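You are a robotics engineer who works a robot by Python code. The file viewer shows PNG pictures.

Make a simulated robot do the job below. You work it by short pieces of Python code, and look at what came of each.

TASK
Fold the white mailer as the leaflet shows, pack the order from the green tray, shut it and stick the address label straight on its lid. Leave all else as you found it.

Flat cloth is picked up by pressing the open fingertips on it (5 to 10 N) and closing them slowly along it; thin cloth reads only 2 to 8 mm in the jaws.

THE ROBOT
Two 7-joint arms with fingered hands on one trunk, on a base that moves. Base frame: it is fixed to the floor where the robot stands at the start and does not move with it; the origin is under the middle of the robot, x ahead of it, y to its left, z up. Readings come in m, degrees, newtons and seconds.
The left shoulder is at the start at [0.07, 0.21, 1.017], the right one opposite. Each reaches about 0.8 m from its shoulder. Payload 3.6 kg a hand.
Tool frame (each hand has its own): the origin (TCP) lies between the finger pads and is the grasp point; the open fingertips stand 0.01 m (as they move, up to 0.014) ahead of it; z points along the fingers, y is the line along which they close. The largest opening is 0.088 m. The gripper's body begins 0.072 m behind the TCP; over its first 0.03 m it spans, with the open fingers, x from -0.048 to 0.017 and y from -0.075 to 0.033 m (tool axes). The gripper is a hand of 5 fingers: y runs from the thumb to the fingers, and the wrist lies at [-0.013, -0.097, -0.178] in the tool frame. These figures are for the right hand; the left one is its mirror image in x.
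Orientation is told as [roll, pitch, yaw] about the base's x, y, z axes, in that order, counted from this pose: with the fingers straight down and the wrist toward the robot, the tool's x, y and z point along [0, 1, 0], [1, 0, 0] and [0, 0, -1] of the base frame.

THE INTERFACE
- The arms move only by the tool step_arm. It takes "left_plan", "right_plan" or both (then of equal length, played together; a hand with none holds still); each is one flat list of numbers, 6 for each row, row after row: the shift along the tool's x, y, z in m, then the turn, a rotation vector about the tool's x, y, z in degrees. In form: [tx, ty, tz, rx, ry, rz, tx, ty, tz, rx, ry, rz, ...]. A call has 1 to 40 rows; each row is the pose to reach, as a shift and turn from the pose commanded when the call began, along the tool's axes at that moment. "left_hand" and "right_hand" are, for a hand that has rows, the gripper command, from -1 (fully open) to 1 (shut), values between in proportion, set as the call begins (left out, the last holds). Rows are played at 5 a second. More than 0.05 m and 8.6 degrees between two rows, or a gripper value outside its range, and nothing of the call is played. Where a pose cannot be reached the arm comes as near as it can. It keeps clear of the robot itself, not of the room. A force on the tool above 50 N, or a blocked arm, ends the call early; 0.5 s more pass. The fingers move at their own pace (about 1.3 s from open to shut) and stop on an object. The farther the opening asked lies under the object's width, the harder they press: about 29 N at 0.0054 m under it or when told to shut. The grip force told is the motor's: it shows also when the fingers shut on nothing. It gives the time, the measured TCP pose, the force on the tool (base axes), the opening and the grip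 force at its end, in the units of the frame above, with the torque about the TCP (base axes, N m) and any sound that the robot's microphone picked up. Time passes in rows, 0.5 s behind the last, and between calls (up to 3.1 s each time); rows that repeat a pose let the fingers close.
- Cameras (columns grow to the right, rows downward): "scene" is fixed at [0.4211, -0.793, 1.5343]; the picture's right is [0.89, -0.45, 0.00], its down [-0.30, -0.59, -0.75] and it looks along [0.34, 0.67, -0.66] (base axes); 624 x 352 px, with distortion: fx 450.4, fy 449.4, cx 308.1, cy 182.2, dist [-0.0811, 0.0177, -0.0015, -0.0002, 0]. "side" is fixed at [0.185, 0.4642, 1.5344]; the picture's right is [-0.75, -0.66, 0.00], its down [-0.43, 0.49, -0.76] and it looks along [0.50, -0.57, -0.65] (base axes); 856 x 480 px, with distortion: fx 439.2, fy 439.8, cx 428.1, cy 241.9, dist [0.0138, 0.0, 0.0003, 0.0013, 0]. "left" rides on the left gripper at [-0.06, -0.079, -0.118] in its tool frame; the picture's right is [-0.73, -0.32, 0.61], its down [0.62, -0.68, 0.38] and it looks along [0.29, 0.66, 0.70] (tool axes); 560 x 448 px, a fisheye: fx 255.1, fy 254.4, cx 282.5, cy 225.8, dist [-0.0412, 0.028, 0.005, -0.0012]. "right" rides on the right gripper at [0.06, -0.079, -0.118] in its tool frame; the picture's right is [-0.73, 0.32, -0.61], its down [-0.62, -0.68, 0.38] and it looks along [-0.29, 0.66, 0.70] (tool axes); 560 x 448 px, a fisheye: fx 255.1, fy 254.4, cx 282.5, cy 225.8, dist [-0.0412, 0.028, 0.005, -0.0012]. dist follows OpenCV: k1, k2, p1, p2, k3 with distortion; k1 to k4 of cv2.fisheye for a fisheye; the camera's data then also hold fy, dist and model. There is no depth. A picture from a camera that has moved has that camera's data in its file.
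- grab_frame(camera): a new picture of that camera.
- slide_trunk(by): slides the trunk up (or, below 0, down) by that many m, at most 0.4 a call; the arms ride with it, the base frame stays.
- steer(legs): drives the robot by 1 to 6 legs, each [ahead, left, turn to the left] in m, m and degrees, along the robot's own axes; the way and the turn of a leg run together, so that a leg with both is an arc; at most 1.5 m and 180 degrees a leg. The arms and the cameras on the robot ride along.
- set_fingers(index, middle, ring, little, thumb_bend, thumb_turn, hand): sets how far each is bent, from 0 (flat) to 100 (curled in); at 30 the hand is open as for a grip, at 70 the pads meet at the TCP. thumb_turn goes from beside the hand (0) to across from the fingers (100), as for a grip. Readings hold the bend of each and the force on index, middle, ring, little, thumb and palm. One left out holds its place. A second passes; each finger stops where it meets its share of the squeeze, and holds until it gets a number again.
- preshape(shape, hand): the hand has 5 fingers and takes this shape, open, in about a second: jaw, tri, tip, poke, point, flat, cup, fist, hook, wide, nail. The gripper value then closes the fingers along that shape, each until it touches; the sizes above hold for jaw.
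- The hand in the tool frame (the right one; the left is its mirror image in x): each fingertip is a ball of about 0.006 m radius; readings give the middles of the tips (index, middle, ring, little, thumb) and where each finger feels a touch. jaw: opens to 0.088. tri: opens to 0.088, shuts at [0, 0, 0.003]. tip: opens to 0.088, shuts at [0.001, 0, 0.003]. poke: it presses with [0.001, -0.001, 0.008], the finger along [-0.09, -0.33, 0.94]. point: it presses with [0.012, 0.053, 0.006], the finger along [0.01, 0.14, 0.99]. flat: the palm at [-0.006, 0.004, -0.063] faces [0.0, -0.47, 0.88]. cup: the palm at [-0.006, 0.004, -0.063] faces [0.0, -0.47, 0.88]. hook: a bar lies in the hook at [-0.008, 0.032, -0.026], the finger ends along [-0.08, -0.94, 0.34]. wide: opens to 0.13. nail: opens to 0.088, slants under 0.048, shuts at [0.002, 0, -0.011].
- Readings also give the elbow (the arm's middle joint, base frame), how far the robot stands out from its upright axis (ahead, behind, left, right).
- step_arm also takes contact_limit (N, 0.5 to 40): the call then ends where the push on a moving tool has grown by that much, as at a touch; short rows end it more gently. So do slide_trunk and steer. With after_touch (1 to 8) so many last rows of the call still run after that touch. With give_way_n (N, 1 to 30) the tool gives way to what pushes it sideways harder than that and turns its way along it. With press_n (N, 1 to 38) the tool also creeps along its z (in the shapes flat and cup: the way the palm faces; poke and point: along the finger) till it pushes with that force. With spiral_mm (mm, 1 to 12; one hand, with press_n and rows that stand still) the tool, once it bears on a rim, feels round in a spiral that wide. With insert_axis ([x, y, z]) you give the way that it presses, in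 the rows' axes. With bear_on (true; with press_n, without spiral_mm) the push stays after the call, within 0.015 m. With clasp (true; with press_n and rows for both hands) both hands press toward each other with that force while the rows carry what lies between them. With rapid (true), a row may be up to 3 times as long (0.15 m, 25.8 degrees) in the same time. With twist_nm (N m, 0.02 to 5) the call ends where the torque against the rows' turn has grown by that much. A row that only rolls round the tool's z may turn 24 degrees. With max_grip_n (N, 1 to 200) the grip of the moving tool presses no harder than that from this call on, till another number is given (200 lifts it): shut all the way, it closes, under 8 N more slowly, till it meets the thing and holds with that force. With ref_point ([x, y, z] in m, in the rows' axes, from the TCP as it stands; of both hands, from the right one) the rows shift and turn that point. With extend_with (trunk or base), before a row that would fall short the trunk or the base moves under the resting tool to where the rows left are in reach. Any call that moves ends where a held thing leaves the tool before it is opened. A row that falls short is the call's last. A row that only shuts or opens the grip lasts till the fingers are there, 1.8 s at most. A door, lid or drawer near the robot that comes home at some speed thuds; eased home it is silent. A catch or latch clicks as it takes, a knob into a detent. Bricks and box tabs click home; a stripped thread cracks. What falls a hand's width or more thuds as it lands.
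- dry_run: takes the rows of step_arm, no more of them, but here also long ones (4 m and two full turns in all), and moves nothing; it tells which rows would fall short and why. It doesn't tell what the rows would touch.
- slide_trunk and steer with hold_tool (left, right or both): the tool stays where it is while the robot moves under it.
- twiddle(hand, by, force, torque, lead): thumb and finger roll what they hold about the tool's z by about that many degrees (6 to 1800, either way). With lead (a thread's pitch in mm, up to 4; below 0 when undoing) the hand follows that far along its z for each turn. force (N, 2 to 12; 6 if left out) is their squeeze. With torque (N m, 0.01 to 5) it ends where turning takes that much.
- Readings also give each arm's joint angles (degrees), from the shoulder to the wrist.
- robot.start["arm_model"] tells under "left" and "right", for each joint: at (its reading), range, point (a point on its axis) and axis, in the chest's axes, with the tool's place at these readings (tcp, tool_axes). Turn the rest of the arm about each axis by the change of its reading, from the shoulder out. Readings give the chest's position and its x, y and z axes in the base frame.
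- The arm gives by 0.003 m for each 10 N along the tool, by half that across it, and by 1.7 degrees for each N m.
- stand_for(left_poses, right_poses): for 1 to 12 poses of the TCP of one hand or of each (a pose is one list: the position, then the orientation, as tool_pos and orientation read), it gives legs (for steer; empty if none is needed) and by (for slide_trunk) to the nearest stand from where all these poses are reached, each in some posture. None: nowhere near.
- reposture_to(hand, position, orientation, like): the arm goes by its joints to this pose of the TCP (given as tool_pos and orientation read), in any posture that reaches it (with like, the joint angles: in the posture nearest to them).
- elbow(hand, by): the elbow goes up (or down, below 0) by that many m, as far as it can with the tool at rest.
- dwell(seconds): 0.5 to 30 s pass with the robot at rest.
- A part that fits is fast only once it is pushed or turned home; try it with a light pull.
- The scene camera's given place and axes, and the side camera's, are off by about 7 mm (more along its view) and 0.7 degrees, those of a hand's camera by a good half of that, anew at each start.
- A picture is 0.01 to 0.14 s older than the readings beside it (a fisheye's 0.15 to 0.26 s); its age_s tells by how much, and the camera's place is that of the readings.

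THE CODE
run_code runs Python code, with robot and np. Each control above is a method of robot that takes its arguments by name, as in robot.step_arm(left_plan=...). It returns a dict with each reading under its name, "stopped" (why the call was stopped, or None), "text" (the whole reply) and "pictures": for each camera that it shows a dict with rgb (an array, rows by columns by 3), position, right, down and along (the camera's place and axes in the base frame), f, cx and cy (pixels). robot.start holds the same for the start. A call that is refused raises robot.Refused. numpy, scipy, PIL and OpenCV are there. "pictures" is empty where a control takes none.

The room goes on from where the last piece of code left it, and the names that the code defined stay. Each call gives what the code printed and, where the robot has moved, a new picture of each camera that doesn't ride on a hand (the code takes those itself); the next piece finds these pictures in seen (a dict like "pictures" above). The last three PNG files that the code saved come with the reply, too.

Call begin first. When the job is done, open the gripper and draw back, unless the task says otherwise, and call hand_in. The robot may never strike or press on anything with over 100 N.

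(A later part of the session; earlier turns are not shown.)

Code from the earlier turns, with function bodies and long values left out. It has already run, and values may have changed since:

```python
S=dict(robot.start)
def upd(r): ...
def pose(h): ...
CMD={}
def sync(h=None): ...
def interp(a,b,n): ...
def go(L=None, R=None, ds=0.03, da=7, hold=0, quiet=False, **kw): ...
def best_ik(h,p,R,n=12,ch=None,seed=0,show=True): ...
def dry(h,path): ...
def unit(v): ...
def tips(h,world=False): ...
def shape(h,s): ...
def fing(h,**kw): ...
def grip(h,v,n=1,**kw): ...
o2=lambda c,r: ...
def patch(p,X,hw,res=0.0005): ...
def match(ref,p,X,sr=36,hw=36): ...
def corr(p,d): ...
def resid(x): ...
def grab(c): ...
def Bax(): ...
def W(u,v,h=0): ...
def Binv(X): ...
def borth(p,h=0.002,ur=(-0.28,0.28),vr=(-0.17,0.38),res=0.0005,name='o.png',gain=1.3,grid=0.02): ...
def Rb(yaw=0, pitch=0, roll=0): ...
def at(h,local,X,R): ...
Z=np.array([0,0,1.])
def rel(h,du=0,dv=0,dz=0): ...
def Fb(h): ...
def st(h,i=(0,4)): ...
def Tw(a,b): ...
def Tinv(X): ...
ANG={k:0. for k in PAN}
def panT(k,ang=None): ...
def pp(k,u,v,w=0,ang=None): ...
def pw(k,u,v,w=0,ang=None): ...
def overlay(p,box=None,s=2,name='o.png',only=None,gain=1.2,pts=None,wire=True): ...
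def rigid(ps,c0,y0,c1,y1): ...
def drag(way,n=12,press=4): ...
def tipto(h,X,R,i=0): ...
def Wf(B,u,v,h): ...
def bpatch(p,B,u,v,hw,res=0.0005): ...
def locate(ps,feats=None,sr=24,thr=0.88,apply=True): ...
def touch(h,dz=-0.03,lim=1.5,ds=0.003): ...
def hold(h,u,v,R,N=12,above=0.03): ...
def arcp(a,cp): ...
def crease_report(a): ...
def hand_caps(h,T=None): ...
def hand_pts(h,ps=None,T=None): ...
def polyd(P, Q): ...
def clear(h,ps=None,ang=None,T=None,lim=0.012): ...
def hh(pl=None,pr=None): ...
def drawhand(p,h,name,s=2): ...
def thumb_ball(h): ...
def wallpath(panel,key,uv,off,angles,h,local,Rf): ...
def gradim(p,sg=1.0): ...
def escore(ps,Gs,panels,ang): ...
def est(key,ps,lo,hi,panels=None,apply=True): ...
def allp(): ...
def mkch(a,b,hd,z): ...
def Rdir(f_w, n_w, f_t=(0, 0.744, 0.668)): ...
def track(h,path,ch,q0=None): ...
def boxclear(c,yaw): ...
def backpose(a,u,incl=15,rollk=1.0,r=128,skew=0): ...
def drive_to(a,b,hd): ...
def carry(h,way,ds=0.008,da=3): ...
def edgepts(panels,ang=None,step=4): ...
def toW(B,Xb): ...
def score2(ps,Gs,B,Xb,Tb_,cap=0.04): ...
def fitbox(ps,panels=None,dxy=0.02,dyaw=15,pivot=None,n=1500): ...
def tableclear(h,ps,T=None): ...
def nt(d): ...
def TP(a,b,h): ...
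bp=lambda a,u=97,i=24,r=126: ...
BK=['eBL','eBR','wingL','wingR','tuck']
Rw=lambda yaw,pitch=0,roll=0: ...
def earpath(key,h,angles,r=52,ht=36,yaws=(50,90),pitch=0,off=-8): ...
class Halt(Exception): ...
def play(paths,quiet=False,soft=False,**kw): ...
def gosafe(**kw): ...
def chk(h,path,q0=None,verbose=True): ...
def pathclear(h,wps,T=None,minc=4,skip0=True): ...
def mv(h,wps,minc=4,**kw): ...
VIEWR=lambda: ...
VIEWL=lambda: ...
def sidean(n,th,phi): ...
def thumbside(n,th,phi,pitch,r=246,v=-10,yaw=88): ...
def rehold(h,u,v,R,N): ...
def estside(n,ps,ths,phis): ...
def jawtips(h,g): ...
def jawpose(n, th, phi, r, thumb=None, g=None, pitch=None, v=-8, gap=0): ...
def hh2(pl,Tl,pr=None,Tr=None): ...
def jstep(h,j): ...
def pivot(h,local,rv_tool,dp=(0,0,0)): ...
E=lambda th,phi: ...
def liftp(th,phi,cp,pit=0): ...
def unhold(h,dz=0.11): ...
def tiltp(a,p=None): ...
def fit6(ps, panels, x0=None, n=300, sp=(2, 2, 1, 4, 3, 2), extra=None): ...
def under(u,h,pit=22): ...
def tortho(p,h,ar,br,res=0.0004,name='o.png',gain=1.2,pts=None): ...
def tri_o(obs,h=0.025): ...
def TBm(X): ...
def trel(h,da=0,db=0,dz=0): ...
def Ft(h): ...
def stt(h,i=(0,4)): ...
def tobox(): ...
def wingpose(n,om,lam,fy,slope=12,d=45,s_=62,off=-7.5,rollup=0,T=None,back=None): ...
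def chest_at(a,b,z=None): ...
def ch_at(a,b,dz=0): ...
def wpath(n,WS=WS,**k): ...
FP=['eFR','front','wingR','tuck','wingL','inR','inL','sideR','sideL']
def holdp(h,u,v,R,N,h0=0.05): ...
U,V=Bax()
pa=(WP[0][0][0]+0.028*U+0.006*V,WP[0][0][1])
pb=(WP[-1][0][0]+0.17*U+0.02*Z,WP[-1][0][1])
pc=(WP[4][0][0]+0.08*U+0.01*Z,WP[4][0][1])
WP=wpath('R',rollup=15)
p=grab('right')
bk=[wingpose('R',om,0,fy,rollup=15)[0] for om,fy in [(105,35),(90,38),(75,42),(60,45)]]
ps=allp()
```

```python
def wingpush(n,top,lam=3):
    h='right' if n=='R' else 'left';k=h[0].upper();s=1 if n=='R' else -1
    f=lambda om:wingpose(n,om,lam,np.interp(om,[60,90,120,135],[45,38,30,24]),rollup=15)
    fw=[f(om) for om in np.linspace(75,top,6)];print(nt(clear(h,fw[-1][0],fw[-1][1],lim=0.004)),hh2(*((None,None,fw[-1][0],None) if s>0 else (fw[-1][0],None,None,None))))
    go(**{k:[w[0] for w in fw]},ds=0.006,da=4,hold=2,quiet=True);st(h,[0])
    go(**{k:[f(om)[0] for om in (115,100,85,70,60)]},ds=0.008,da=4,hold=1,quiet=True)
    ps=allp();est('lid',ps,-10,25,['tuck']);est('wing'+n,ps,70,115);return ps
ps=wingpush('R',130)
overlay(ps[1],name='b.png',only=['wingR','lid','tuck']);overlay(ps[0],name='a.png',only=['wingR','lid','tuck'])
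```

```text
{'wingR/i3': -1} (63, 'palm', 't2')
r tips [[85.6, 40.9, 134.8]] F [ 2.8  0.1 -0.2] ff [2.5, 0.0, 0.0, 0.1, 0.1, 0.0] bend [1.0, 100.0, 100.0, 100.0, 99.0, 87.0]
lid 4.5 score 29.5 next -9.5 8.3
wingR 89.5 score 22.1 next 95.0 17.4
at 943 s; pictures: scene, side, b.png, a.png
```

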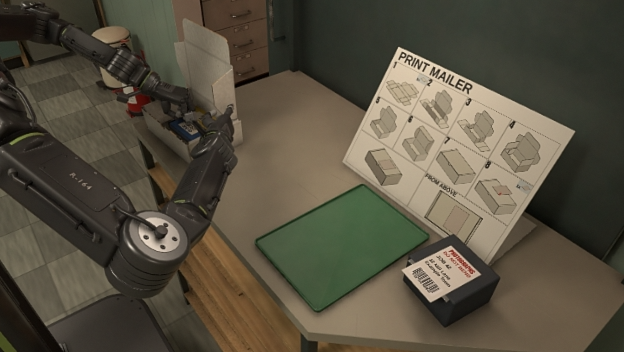

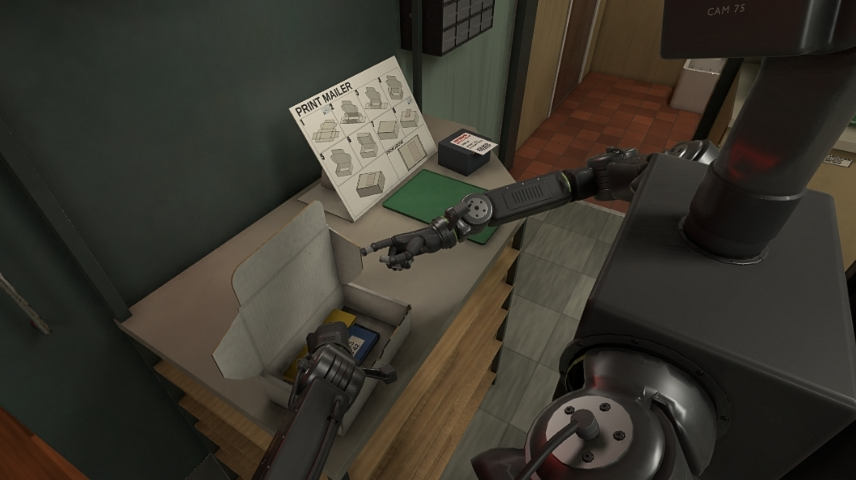

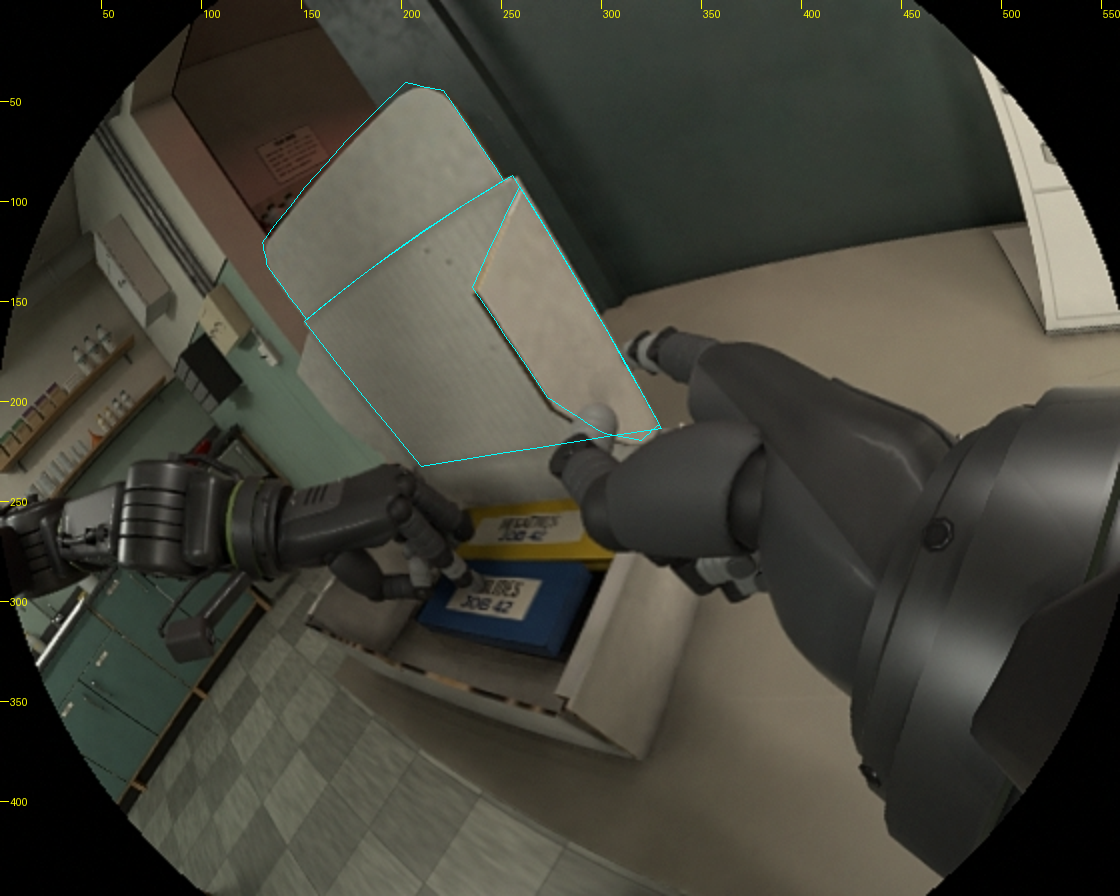

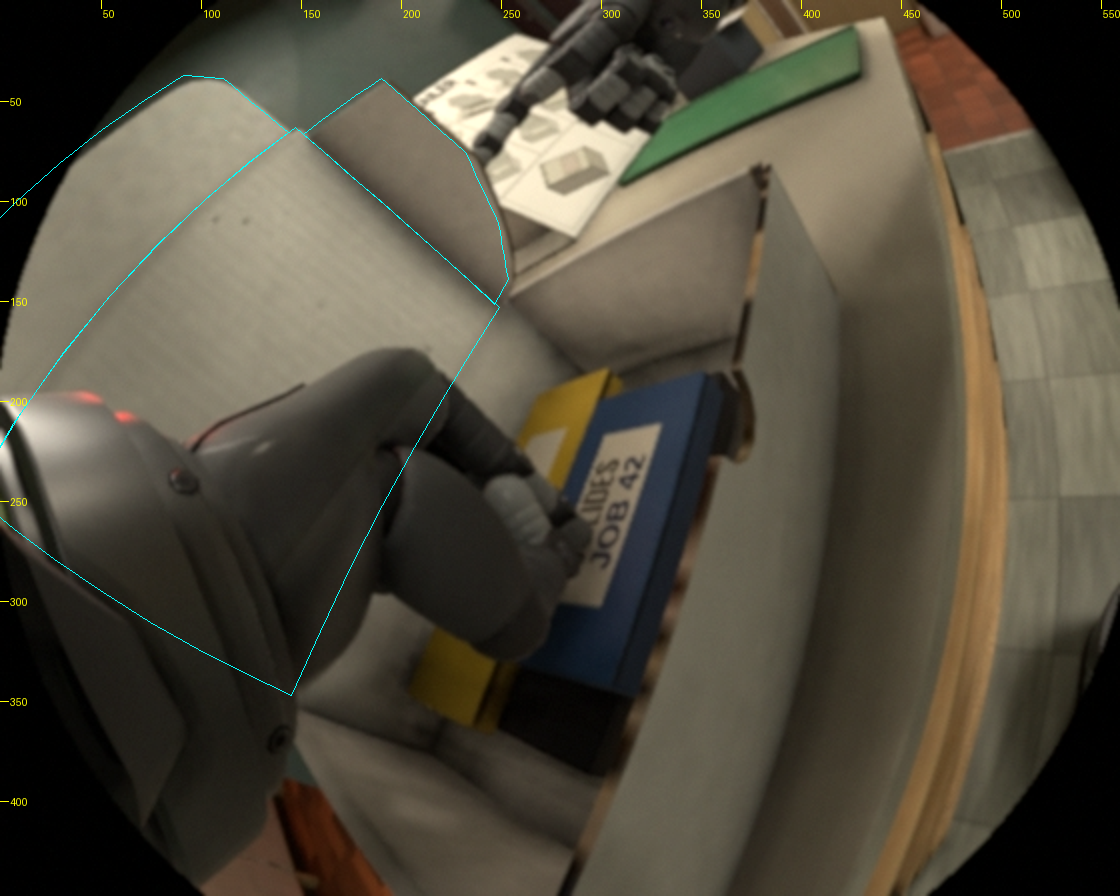

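```python
mv('right',rel('right',du=0.06,dv=-0.05,dz=0.02))
shape('right','poke');mv('right',[(W(0.2,-0.05,0.15),Rb(45,15))])
sync('left');go(L=rel('left',dz=0.02),quiet=True,soft=True);sync('left');mv('left',[rel('left',dz=0.08,dv=-0.02),(W(-0.17,-0.05,0.15),Rb(-50,15))])
drive_to(0.14,-0.372,10.9)
ps=allp();fitbox(ps,FP,dxy=0.003,dyaw=1.5,n=100)
mv('left',[(W(-0.27,-0.03,0.15),Rb(-50,15))])
shape('left','point');fing('left',index=4);upd(robot.dwell(seconds=1));print(np.round(tips('left')*1000,1))
holdp('right',0.012,-0.006,Rb(45,15),14)
WS=[(0,4,76,-11),(10,8,74,-9),(20,12,72,-8),(35,17,68,-7.5),(50,16,62,-7.5),(65,13,56,-7.5),(80,9,48,-7.5),(95,5,42,-7.5),(108,3,36,-7.5),(120,3,30,-7.5)]
WP=wpath('L',WS,rollup=15);U,V=Bax();print([nt(clear('left',p,an,lim=0.004)) for p,an in WP],hh2(WP[-1][0],None))
pa=(WP[0][0][0]-0.028*U+0.006*V,WP[0][0][1]);pb=(WP[-1][0][0]-0.17*U+0.02*Z,WP[-1][0][1]);pc=(WP[4][0][0]-0.08*U+0.01*Z,WP[4][0][1])
chk('left',[pb,pc,pa]+[w[0] for w in WP[:3]]);dry('left',[pb,pc,pa]+[w[0] for w in WP]);
```

```text
None [0.1131, 0.1465, 10.4] [ 0.1364 -0.3785]
fitbox [np.float64(24.0), np.float64(24.0), np.float64(24.0), np.float64(24.0), np.float64(24.0)] shift [-1.9 -0.2] dyaw 0.6 -> table [0.159  0.1081] 17.2
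[[ -9.   76.3 -16.9]
 [  7.7  -6.  -48.2]
 [ 21.4  -7.3 -51.9]
 [ 31.7  -8.4 -55.4]
 [-15.1  26.  -21.8]]
(touch stopped in row 7 ()
r tips [[8.1, -7.9, 35.1]] F [ 0.3 -1.7 13.9] ff [14.2, 0.1, 0.1, 0.1, 0.1, 0.0] bend [71.0, 93.0, 95.0, 96.0, 100.0, 100.0]
[{'wingL/i3': 3}, {'wingL/i3': 2}, {'wingL/i3': 1}, {'wingL/i3': 0}, {'wingL/i3': 0}, {'wingL/i3': 1}, {'wingL/i3': 1}, {'wingL/i3': 1}, {'wingL/i3': 1}, {'wingL/i3': 1}] (71, 't3', 'palm')
    ([44, 88, -84, 130, 110, 20, 34], np.float64(0.0), 13)
    ([60, 79, -94, 106, 1, 35, 137], np.float64(0.0), 34)
    ([73, 59, -102, 80, -3, 55, 144], np.float64(0.0), 25)
    ([75, 58, -106, 84, -1, 50, 142], np.float64(0.0), 29)
    ([75, 61, -106, 90, 0, 45, 141], np.float64(0.0), 30)
    ([73, 64, -106, 95, 1, 41, 140], np.float64(0.0), 32)
DRY left hand would fall short: row 1, 2, 3, 4, 5, 6, 7, 8, 9, 10, 11, 12, 13 (row 1: joint 3, 5 at its end (1 is at the shoulder); short by 0.014 m and 28.0 degrees; another posture of the arm reaches the last pose; with extend_with the robot looks for a place from which the rows are in reach)
left fingertips at the last pose, as now bent (base frame): [[0.603, 0.313, 0.987], [0.513, 0.306, 0.98], [0.508, 0.312, 0.969], [0.505, 0.317, 0.961], [0.556, 0.292, 0.994]]
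at 965 s; pictures: scene, side
```

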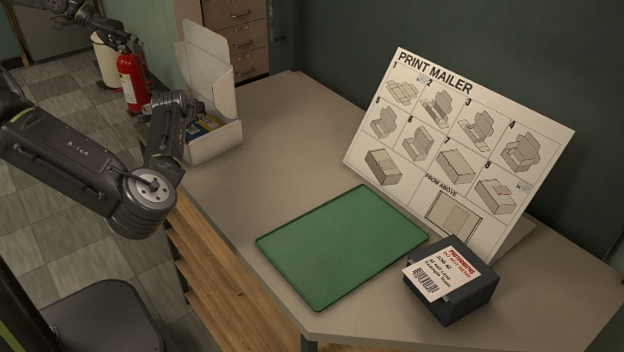

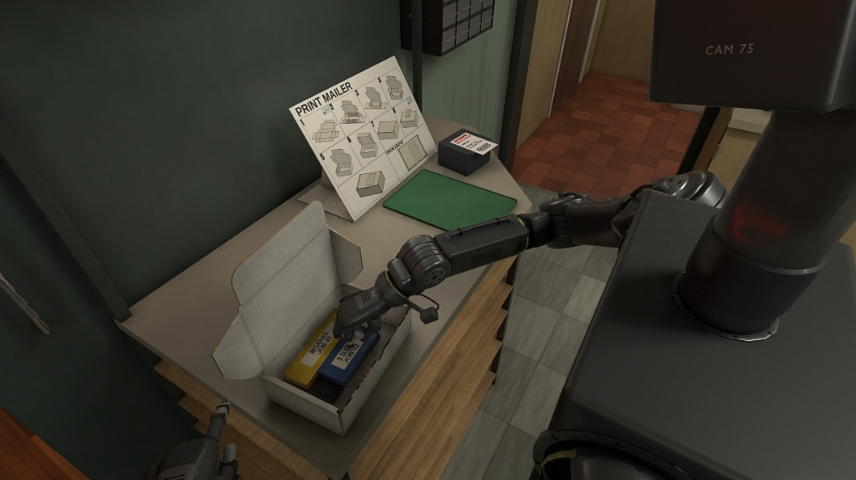

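```python
print(S['left_joint angles'])
pm=(pc[0]-0.03*U,pc[1])
r=dry('left',[pm,pa]+[w[0] for w in WP])
path=interp(CMD['left'],pm,6)+interp(pm,pa,3)+[w[0] for w in WP]
chk('left',path);
```

```text
[70.8, 90.4, -84.3, 130.6, 85.7, -27.7, -5.5]
DRY every row is in reach
left fingertips at the last pose, as now bent (base frame): [[0.603, 0.313, 0.987], [0.513, 0.306, 0.98], [0.508, 0.312, 0.969], [0.505, 0.317, 0.961], [0.556, 0.292, 0.994]]
    ([61, 89, -76, 125, 103, -27, -13], np.float64(0.0), 18)
    ([51, 88, -68, 120, 121, -28, -22], np.float64(0.0), 23)
    ([36, 86, -56, 115, 136, -31, -28], np.float64(0.0), 27)
    ([4, 79, -22, 111, 137, -38, -22], np.float64(0.0), 26)
    ([-6, 57, 1, 107, 119, -57, -4], np.float64(0.0), 24)
    ([-6, 50, 3, 103, 121, -62, 1], np.float64(0.0), 19)
    ([5, 50, -7, 96, 122, -64, -1], np.float64(0.0), 17)
    ([17, 49, -18, 89, 124, -67, -3], np.float64(0.0), 14)
    ([29, 47, -29, 80, 127, -70, -6], np.float64(0.0), 11)
    ([27, 45, -29, 84, 123, -67, -3], np.float64(0.0), 14)
    ([22, 46, -25, 90, 121, -64, -1], np.float64(0.0), 17)
    ([16, 46, -21, 95, 118, -61, 2], np.float64(0.0), 20)
    ([8, 45, -16, 103, 113, -56, 6], np.float64(0.0), 25)
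    ([2, 43, -13, 110, 105, -49, 13], np.float64(0.0), 32)
    ([-2, 43, -13, 117, 95, -41, 22], np.float64(0.0), 27)
    ([-3, 44, -18, 123, 76, -30, 41], np.float64(0.0), 20)
    ([-5, 37, -19, 127, 54, -31, 58], np.float64(0.0), 17)
    ([-6, 29, -19, 129, 38, -36, 67], np.float64(0.0), 15)
    ([-7, 21, -21, 130, 23, -39, 74], np.float64(0.0), 14)
at 965 s; pictures: scene, side
```

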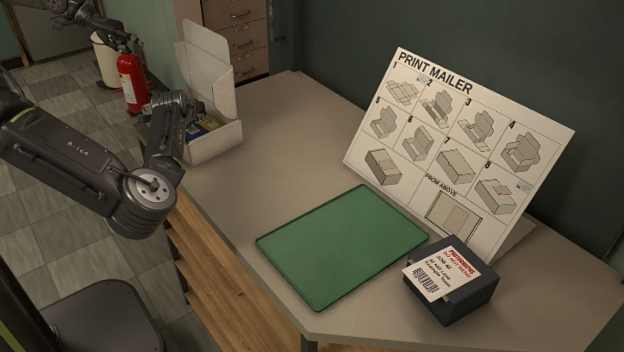

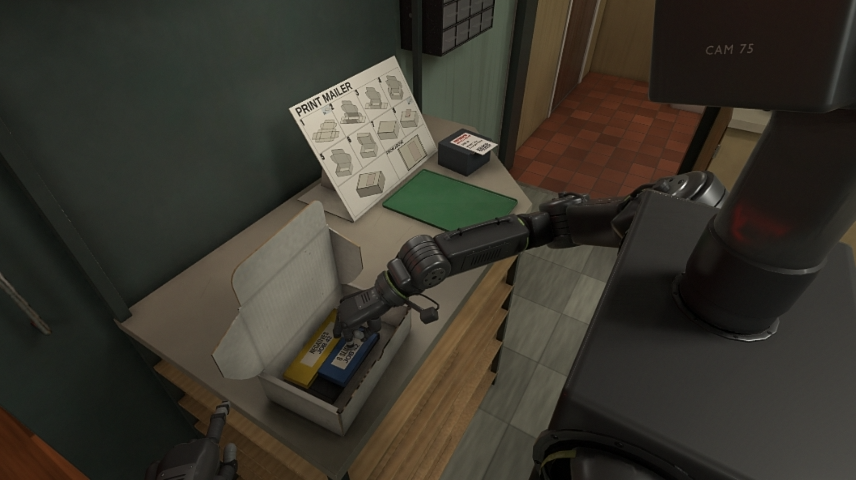

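```python
mv('left',[pm,pa],ds=0.02,da=6);st('left',[0])
overlay(grab('left'),name='a.png',only=['wingL','lid','tuck'])
go(L=[w[0] for w in WP],ds=0.006,da=4,hold=2,quiet=True);st('left',[0]);st('right',[0])
bk=[wingpose('L',om,3,fy,rollup=15)[0] for om,fy in [(105,35),(90,38),(75,42),(60,45)]]
go(L=bk,ds=0.008,da=4,hold=1,quiet=True);st('left',[0])
ps=allp();est('lid',ps,-10,25,['tuck','wingR']);est('wingL',ps,60,110)
overlay(ps[1],name='b.png',only=['wingL','lid','tuck']);overlay(ps[0],name='c.png',only=['wingR','lid','tuck','wingL'])
```

```text
l tips [[-178.3, 93.8, 135.1]] F [-0.3  0.7  0.6] ff [0.1, 0.0, 0.1, 0.0, 0.0, 0.0] bend [5.0, 100.0, 100.0, 99.0, 99.0, 87.0]
l tips [[-97.5, 41.2, 146.3]] F [-3.1  0.5 -0.8] ff [2.2, 0.2, 0.0, 0.0, 0.0, 0.0] bend [0.0, 100.0, 100.0, 99.0, 99.0, 87.0]
r tips [[9.5, -6.8, 35.2]] F [ 3.  -4.2 14.3] ff [13.9, 0.0, 0.0, 0.0, 0.1, 0.1] bend [70.0, 93.0, 95.0, 96.0, 100.0, 100.0]
l tips [[-134.0, 44.5, 136.4]] F [ 0.1  0.5 -0.8] ff [0.0, 0.0, 0.0, 0.1, 0.1, 0.1] bend [4.0, 100.0, 100.0, 99.0, 99.0, 87.0]
lid 4.5 score 28.1 next -1.0 8.8
wingL 78.0 score 28.3 next 83.5 23.6
at 981 s; pictures: scene, side, a.png, b.png, c.png
```

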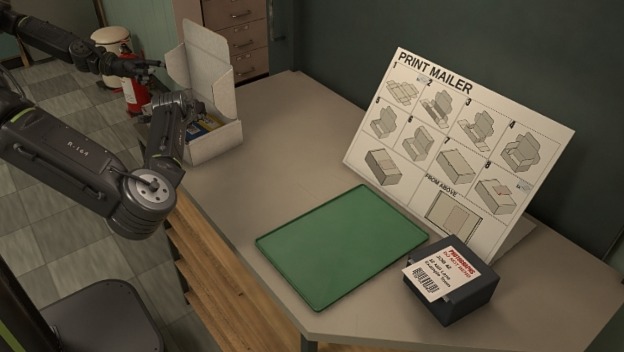

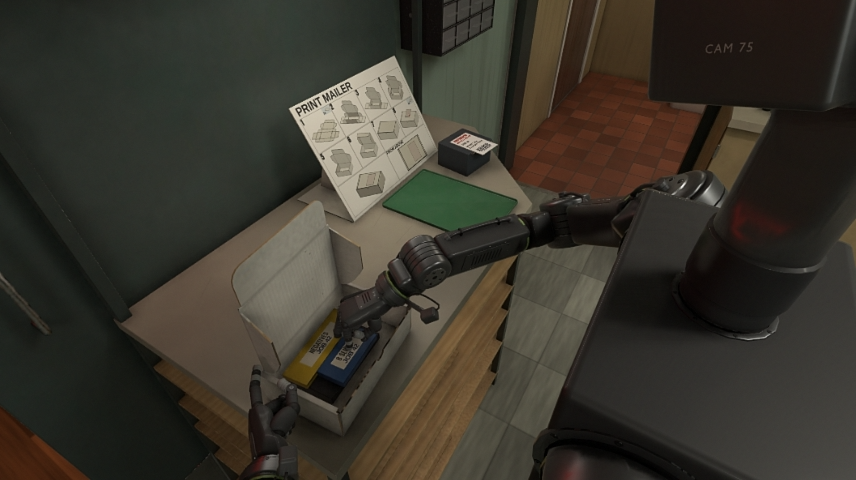

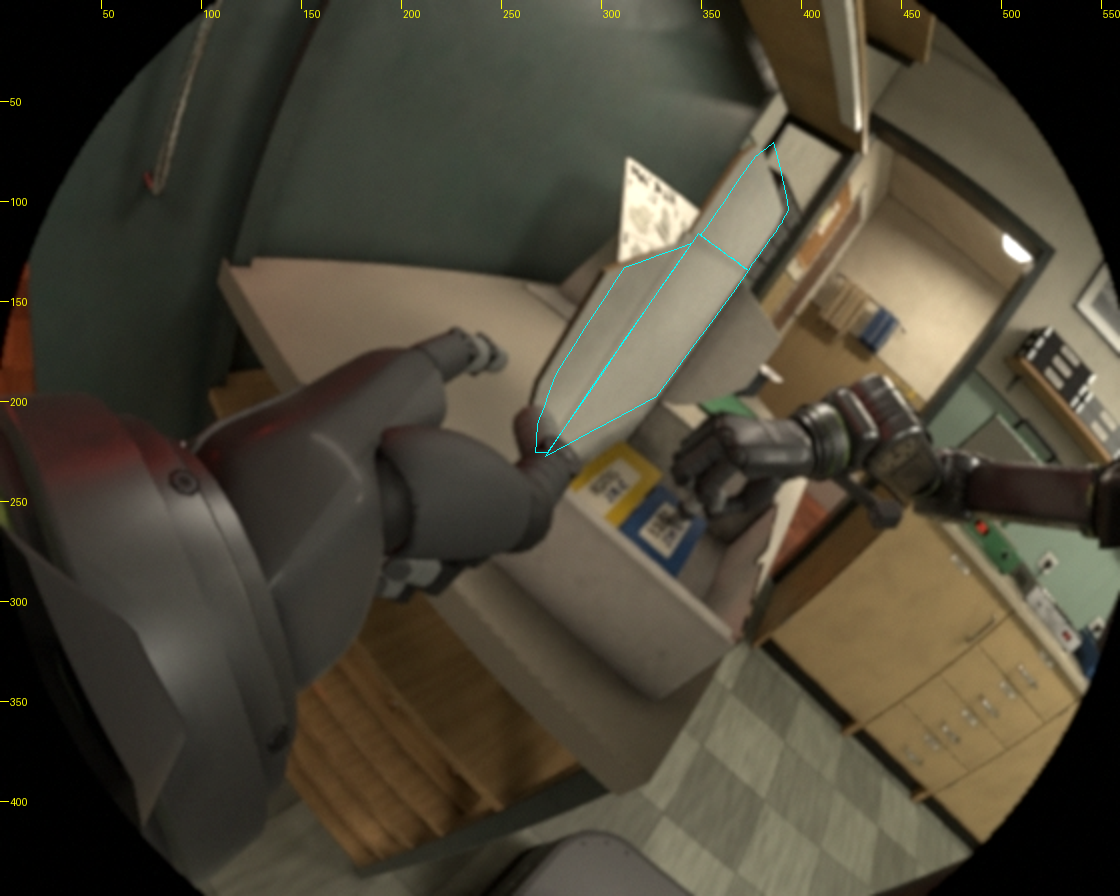

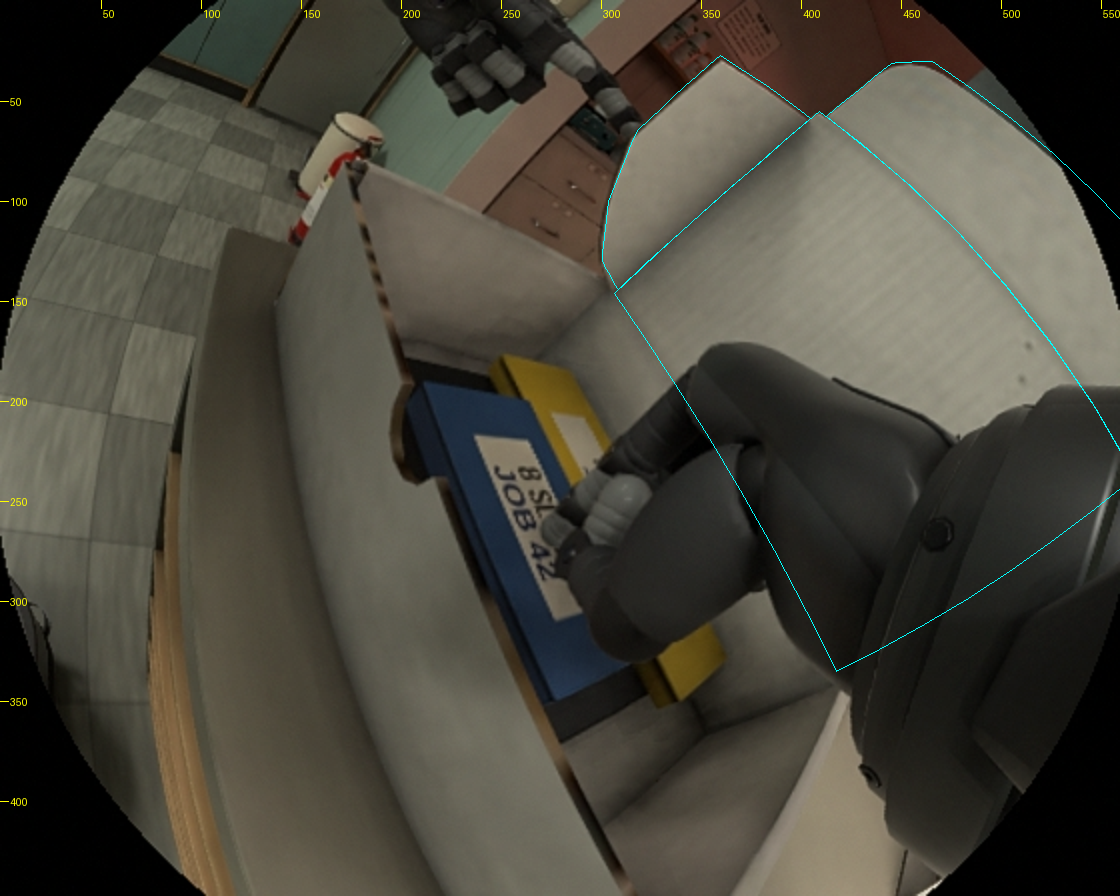

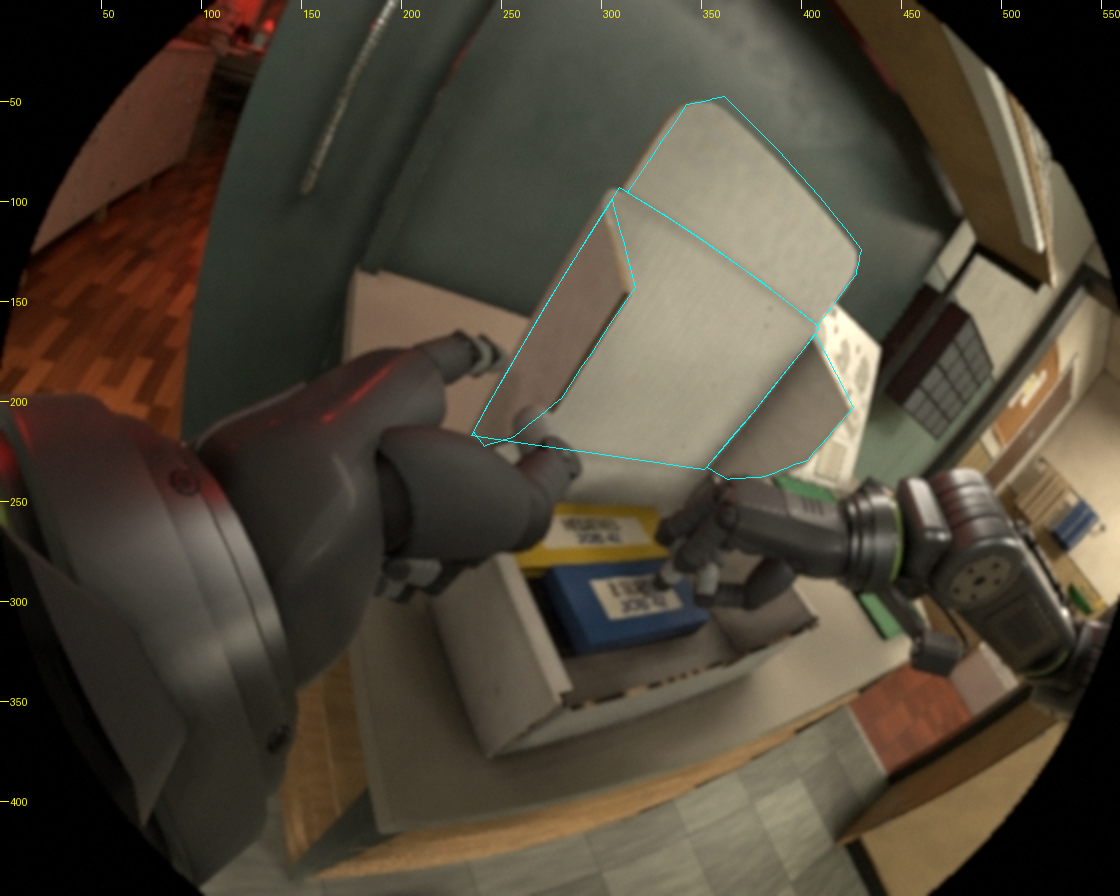

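```python
ps=wingpush('L',131)
overlay(ps[1],name='b.png',only=['wingL','lid','tuck']);overlay(ps[0],name='c.png',only=['wingR','lid','tuck','wingL'])
```

```text
{'wingL/i3': -1} (60, 't2', 'palm')
l tips [[-76.9, 39.5, 136.1]] F [-1.1 -1.   1. ] ff [1.7, 0.0, 0.0, 0.0, 0.0, 0.0] bend [6.0, 100.0, 100.0, 99.0, 99.0, 87.0]
lid 4.5 score 30.1 next -10.0 6.5
wingL 90.0 score 25.8 next 84.5 22.2
at 991 s; pictures: scene, side, b.png, c.png
```

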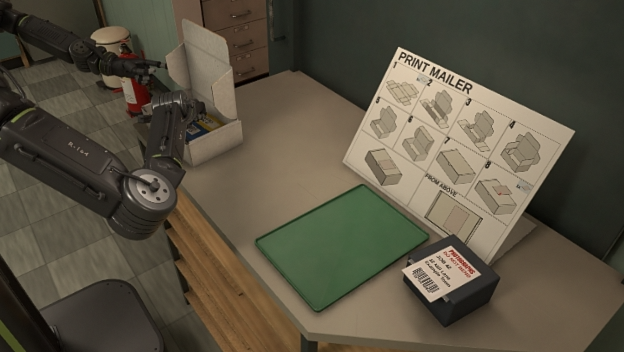

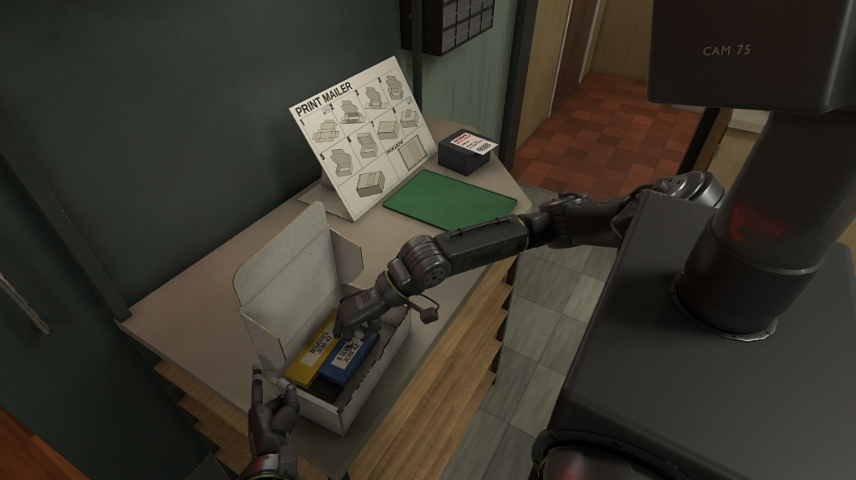

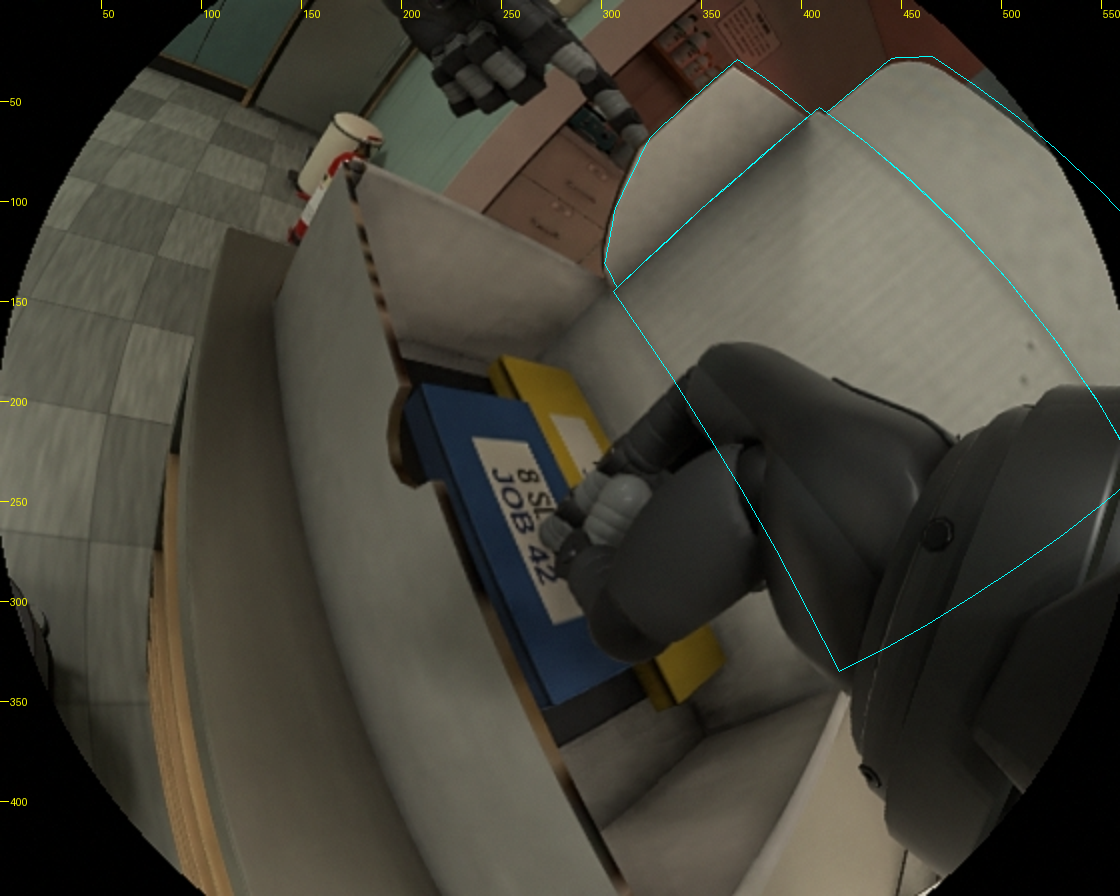

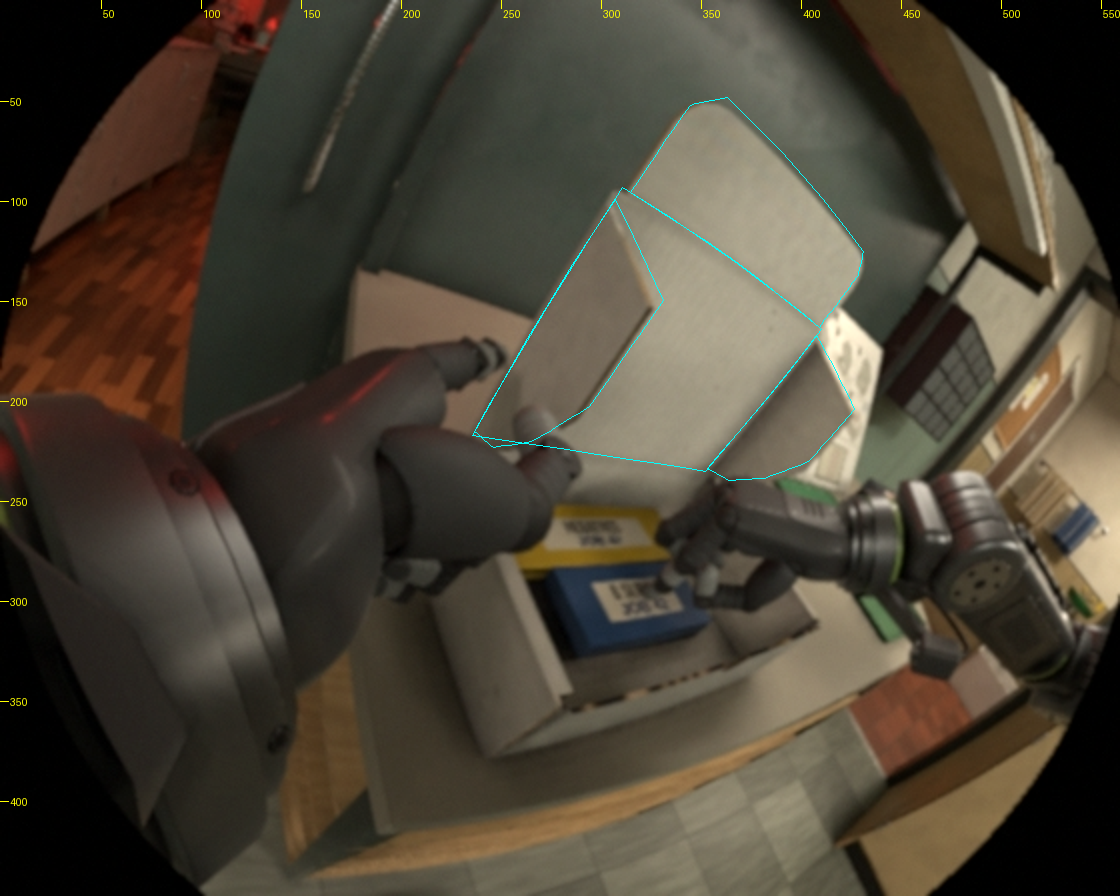

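```python
mv('left',rel('left',du=-0.05,dv=-0.06,dz=0.03))
unhold('right',0.02);mv('right',[rel('right',dz=0.06,dv=-0.03),(W(0.2,-0.06,0.16),Rb(50,15)),(W(0.27,0.0,0.15),Rb(70,10))])
shape('left','jaw');grip('left',0.2,1,max_grip_n=18)
def tuckpinch(lam,tau,pit,d=47,u=-0.012,yaw=0):
    an=dict(ANG);an['lid']=lam;an['tuck']=tau;return at('left',np.array([0,0,0.003]),pw('tuck',u*1000,286+d,-1,an),Rb(yaw,pit)),an
TS=[(4,0,28),(4,10,34),(4,22,42),(4,35,50),(3,50,60),(2,65,70),(0,80,80),(-2,93,88),(-4,105,95)]
TPp=[tuckpinch(*t) for t in TS]
Tc=jawtips('left',0.97)
for t,(p,an) in zip(TS,TPp): print(t,nt(clear('left',p,an,Tc,lim=0.006)),np.round(Binv(p[0])*1000))
print(S['trunk travel left (down, up)'],S['left_joint angles'])
for a in (0.14,0.22,0.30):
  for b in (-0.378,-0.45):
    r=track('left',[w[0] for w in TPp],ch_at(a,b));print(a,b,r and (round(r[0],4),round(r[1],2),np.round(r[2][0]),np.round(r[2][-1])))
```

```text
(4, 0, 28) {'tuck/l3': -5, 'tuck/t3': -4, 'tuck/r3': -2, 'tuck/i3': -1, 'tuck/m3': -1, 'tuck/i2': -1, 'tuck/r2': 2} [-12.  77. 264.]
(4, 10, 34) {'tuck/l3': -5, 'tuck/t3': -4, 'tuck/r3': -1, 'tuck/i3': 0, 'tuck/m3': 0, 'tuck/i2': 0, 'tuck/r2': 4} [-12.  69. 264.]
(4, 22, 42) {'tuck/l3': -4, 'tuck/t3': -3, 'tuck/r3': -1, 'tuck/i3': 0, 'tuck/m3': 0, 'tuck/i2': 1, 'tuck/r2': 5} [-12.  59. 261.]
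(4, 35, 50) {'tuck/l3': -3, 'tuck/t3': -3, 'tuck/r3': -1, 'tuck/i3': 0, 'tuck/m3': 0, 'tuck/i2': 2, 'tuck/t2': 6} [-12.  49. 256.]
(3, 50, 60) {'tuck/t3': -3, 'tuck/l3': -2, 'tuck/i3': 0, 'tuck/m3': 0, 'tuck/r3': 0, 'tuck/i2': 3, 'tuck/t2': 5} [-12.  43. 248.]
(2, 65, 70) {'tuck/t3': -2, 'tuck/i3': 0, 'tuck/l3': 0, 'tuck/m3': 0, 'tuck/r3': 0, 'tuck/t2': 4, 'tuck/i2': 4} [-12.  39. 238.]
(0, 80, 80) {'tuck/t3': -2, 'tuck/i3': 0, 'tuck/l3': 0, 'tuck/r3': 0, 'tuck/m3': 1, 'tuck/t2': 3, 'tuck/i2': 4} [-12.  40. 227.]
(-2, 93, 88) {'tuck/t3': -2, 'tuck/i3': 0, 'tuck/r3': 0, 'tuck/l3': 1, 'tuck/m3': 1, 'tuck/t2': 2, 'tuck/i2': 5} [-12.  43. 218.]
(-4, 105, 95) {'tuck/t3': -2, 'tuck/i3': -1, 'tuck/r3': 0, 'tuck/m3': 1, 'tuck/t2': 1, 'tuck/l3': 2, 'tuck/i2': 6} [-12.  48. 208.]
[-0.75, 0.19] [15.2, 86.7, -54.4, 136.0, 87.5, 10.2, 49.8]
0.14 -0.378 None
0.14 -0.45 (np.float64(0.003), np.float64(1.0), array([ 42., -21., -20.,  95., -33., -81.,  21.]), array([  30.,    5.,  -54.,   79., -109.,  -64.,  110.]))
0.22 -0.378 (np.float64(0.4926), np.float64(1.0), array([ 119.,   29., -119.,  121.,   39.,  -78.,  111.]), array([ 120.,  -23., -147.,  143.,   36.,  -81.,  172.]))
0.22 -0.45 (np.float64(0.0396), np.float64(1.0), array([ 106.,   30., -107.,  104.,   34.,  -74.,   96.]), array([  26.,   16.,  -49.,   88., -108.,  -60.,  114.]))
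0.3 -0.378 (np.float64(0.0417), np.float64(1.0), array([ 108.,   49., -107.,  126.,   31.,  -78.,   95.]), array([   9.,   29.,  -40.,  108., -109.,  -57.,  115.]))
0.3 -0.45 (np.float64(0.0), np.float64(0.96), array([ 97.,  45., -96., 109.,  30., -71.,  84.]), array([  23.,   26.,  -44.,   93., -106.,  -57.,  121.]))
at 1001 s; pictures: scene, side
```

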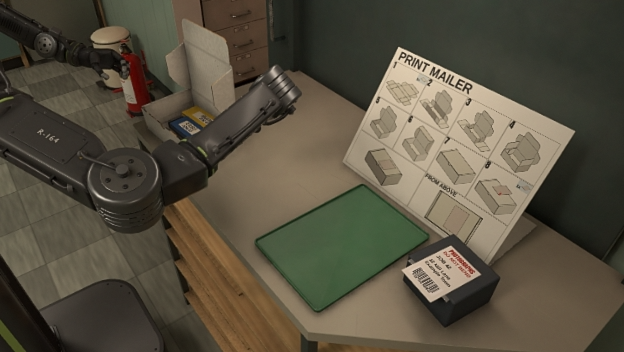

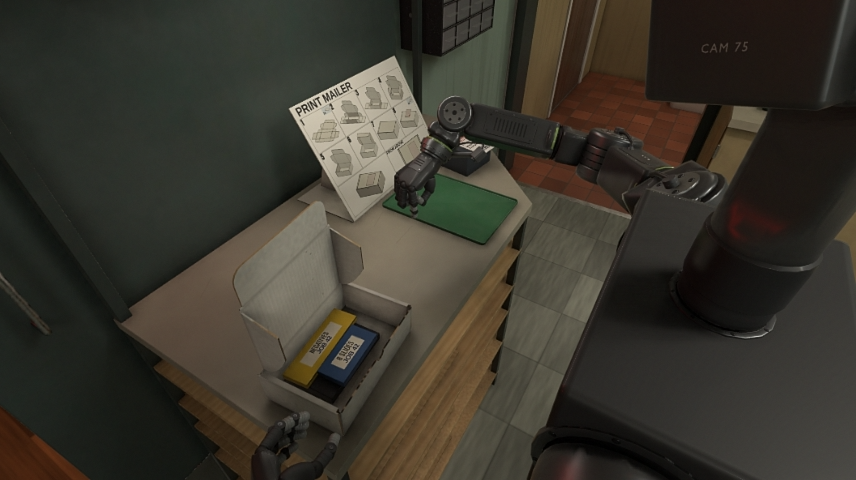

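```python
TS=[(4,0,15),(4,10,23),(4,22,32),(4,35,42),(3,50,53),(2,65,64),(0,80,74),(-2,93,82),(-4,105,89)]
TPp=[tuckpinch(*t) for t in TS]
res=[]
for a in (0.26,0.33,0.40):
  for b in (-0.48,-0.55):
    for dz in (0,0.08):
      r=track('left',[w[0] for w in TPp],ch_at(a,b,dz))
      if r: print(a,b,dz,round(r[0],4),round(r[1],2),'maxstep',np.abs(np.diff(r[2],axis=0)).max().round(),np.round(r[2][0]),np.round(r[2][4]),np.round(r[2][-1]))
```

```text
0.26 -0.48 0 0.0 0.97 maxstep 27.0 [ 105.   32. -102.   90.   52.  -66.   76.] [ 59.  36. -69. 113. -20. -77.  79.] [ 27.  20. -45.  90. -99. -53. 112.]
0.26 -0.48 0.08 0.0 0.92 maxstep 25.0 [ 91.  33. -96.  91.  39. -67.  79.] [ 38.  30. -55. 106. -36. -65.  76.] [  27.   17.  -51.   74. -107.  -62.  127.]
0.26 -0.55 0 0.0 0.83 maxstep 24.0 [ 98.  23. -94.  67.  53. -61.  62.] [ 64.  31. -70.  95. -18. -66.  82.] [ 41.  16. -51.  70. -97. -56. 123.]
0.26 -0.55 0.08 0.0 0.8 maxstep 25.0 [ 81.  23. -80.  67.  36. -62.  61.] [ 48.  26. -59.  89. -33. -57.  82.] [  41.   11.  -58.   50. -104.  -65.  138.]
0.33 -0.48 0 0.0 0.87 maxstep 23.0 [101.  42. -97.  93.  51. -65.  68.] [ 60.  49. -69. 116. -17. -69.  84.] [ 25.  29. -41.  93. -97. -51. 119.]
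0.33 -0.48 0.08 0.0 0.82 maxstep 25.0 [ 85.  43. -88.  93.  38. -64.  69.] [ 40.  43. -57. 109. -31. -61.  84.] [  25.   26.  -48.   77. -106.  -61.  132.]
0.33 -0.55 0 0.0 0.75 maxstep 25.0 [ 97.  32. -93.  70.  54. -58.  56.] [ 63.  41. -68.  98. -16. -59.  83.] [ 39.  25. -50.  73. -97. -53. 128.]
0.33 -0.55 0.08 0.0 0.83 maxstep 26.0 [ 83.  32. -83.  70.  41. -57.  57.] [ 48.  36. -59.  92. -30. -52.  85.] [  40.   20.  -57.   55. -103.  -63.  143.]
0.4 -0.48 0 0.0 0.76 maxstep 23.0 [ 96.  51. -90.  92.  52. -62.  57.] [ 58.  60. -67. 116. -15. -59.  88.] [ 24.  39. -39.  92. -96. -51. 128.]
0.4 -0.48 0.08 0.0 0.82 maxstep 26.0 [ 80.  51. -82.  93.  41. -59.  60.] [ 39.  54. -57. 109. -30. -54.  91.] [  25.   35.  -47.   77. -105.  -61.  140.]
0.4 -0.55 0 0.0 0.8 maxstep 26.0 [ 91.  39. -83.  69.  54. -57.  45.] [ 59.  50. -63.  98. -15. -50.  83.] [ 39.  33. -49.  73. -97. -52. 137.]
0.4 -0.55 0.08 0.0 0.87 maxstep 28.0 [ 79.  39. -75.  70.  44. -54.  47.] [ 44.  44. -53.  92. -29. -44.  87.] [  40.   27.  -58.   54. -103.  -63.  150.]
at 1001 s; pictures: none, as the robot has not moved
```

```python
print(TBm(pose('left')[0]),TBm(pose('right')[0]))
drive_to(0.33,-0.535,10.9)
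vr=(W(0.27,-0.02,0.20),Rb(62,18));chk('right',[vr]);mv('right',[vr])
p0=TPp[0][0];pu=(p0[0]+0.045*Z,p0[1]);pf=(W(-0.03,-0.08,0.29),Rb(-10,25))
chk('left',[pf,pu,p0]);dry('left',interp(CMD['left'],pf,4)+[pu,p0]+[w[0] for w in TPp])
mv('left',[pf,pu],ds=0.025)
ps=allp();fitbox(ps,FP,dxy=0.003,dyaw=1.5,n=100);est('lid',ps,-5,15,['tuck','wingR','wingL'])
overlay(ps[1],name='b.png',only=['wingR','lid','tuck','front']);overlay(ps[0],name='a.png',only=['wingR','lid','tuck','wingL'])
```

```text
[[ -8.7  -3.7 150.8]] [[428.6 133.1 149.6]]
None [0.0022, -0.0728, 10.6] [ 0.3308 -0.5289]
    ([72, 31, -59, 65, 105, -61, -48], np.float64(0.0), 20)
    ([37, 4, 0, 135, 164, 81, -172], np.float64(126.6), 0)
    ([64, -6, 4, 76, 164, 81, -172], np.float64(27.8), 0)
    ([58, -6, 4, 78, 164, 81, -172], np.float64(17.7), 0)
DRY every row is in reach
left fingertips at the last pose, as now bent (base frame): [[0.643, 0.239, 1.084], [0.638, 0.252, 1.085], [0.631, 0.264, 1.085], [0.618, 0.274, 1.086], [0.64, 0.243, 1.037]]
fitbox [np.float64(20.1), np.float64(20.1), np.float64(20.1), np.float64(20.1), np.float64(20.1)] shift [-1.1  0.5] dyaw -1.0 -> table [0.1584 0.1072] 16.1
lid 5.0 score 27.3 next -0.5 10.9
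at 1012 s; pictures: scene, side, b.png, a.png
```

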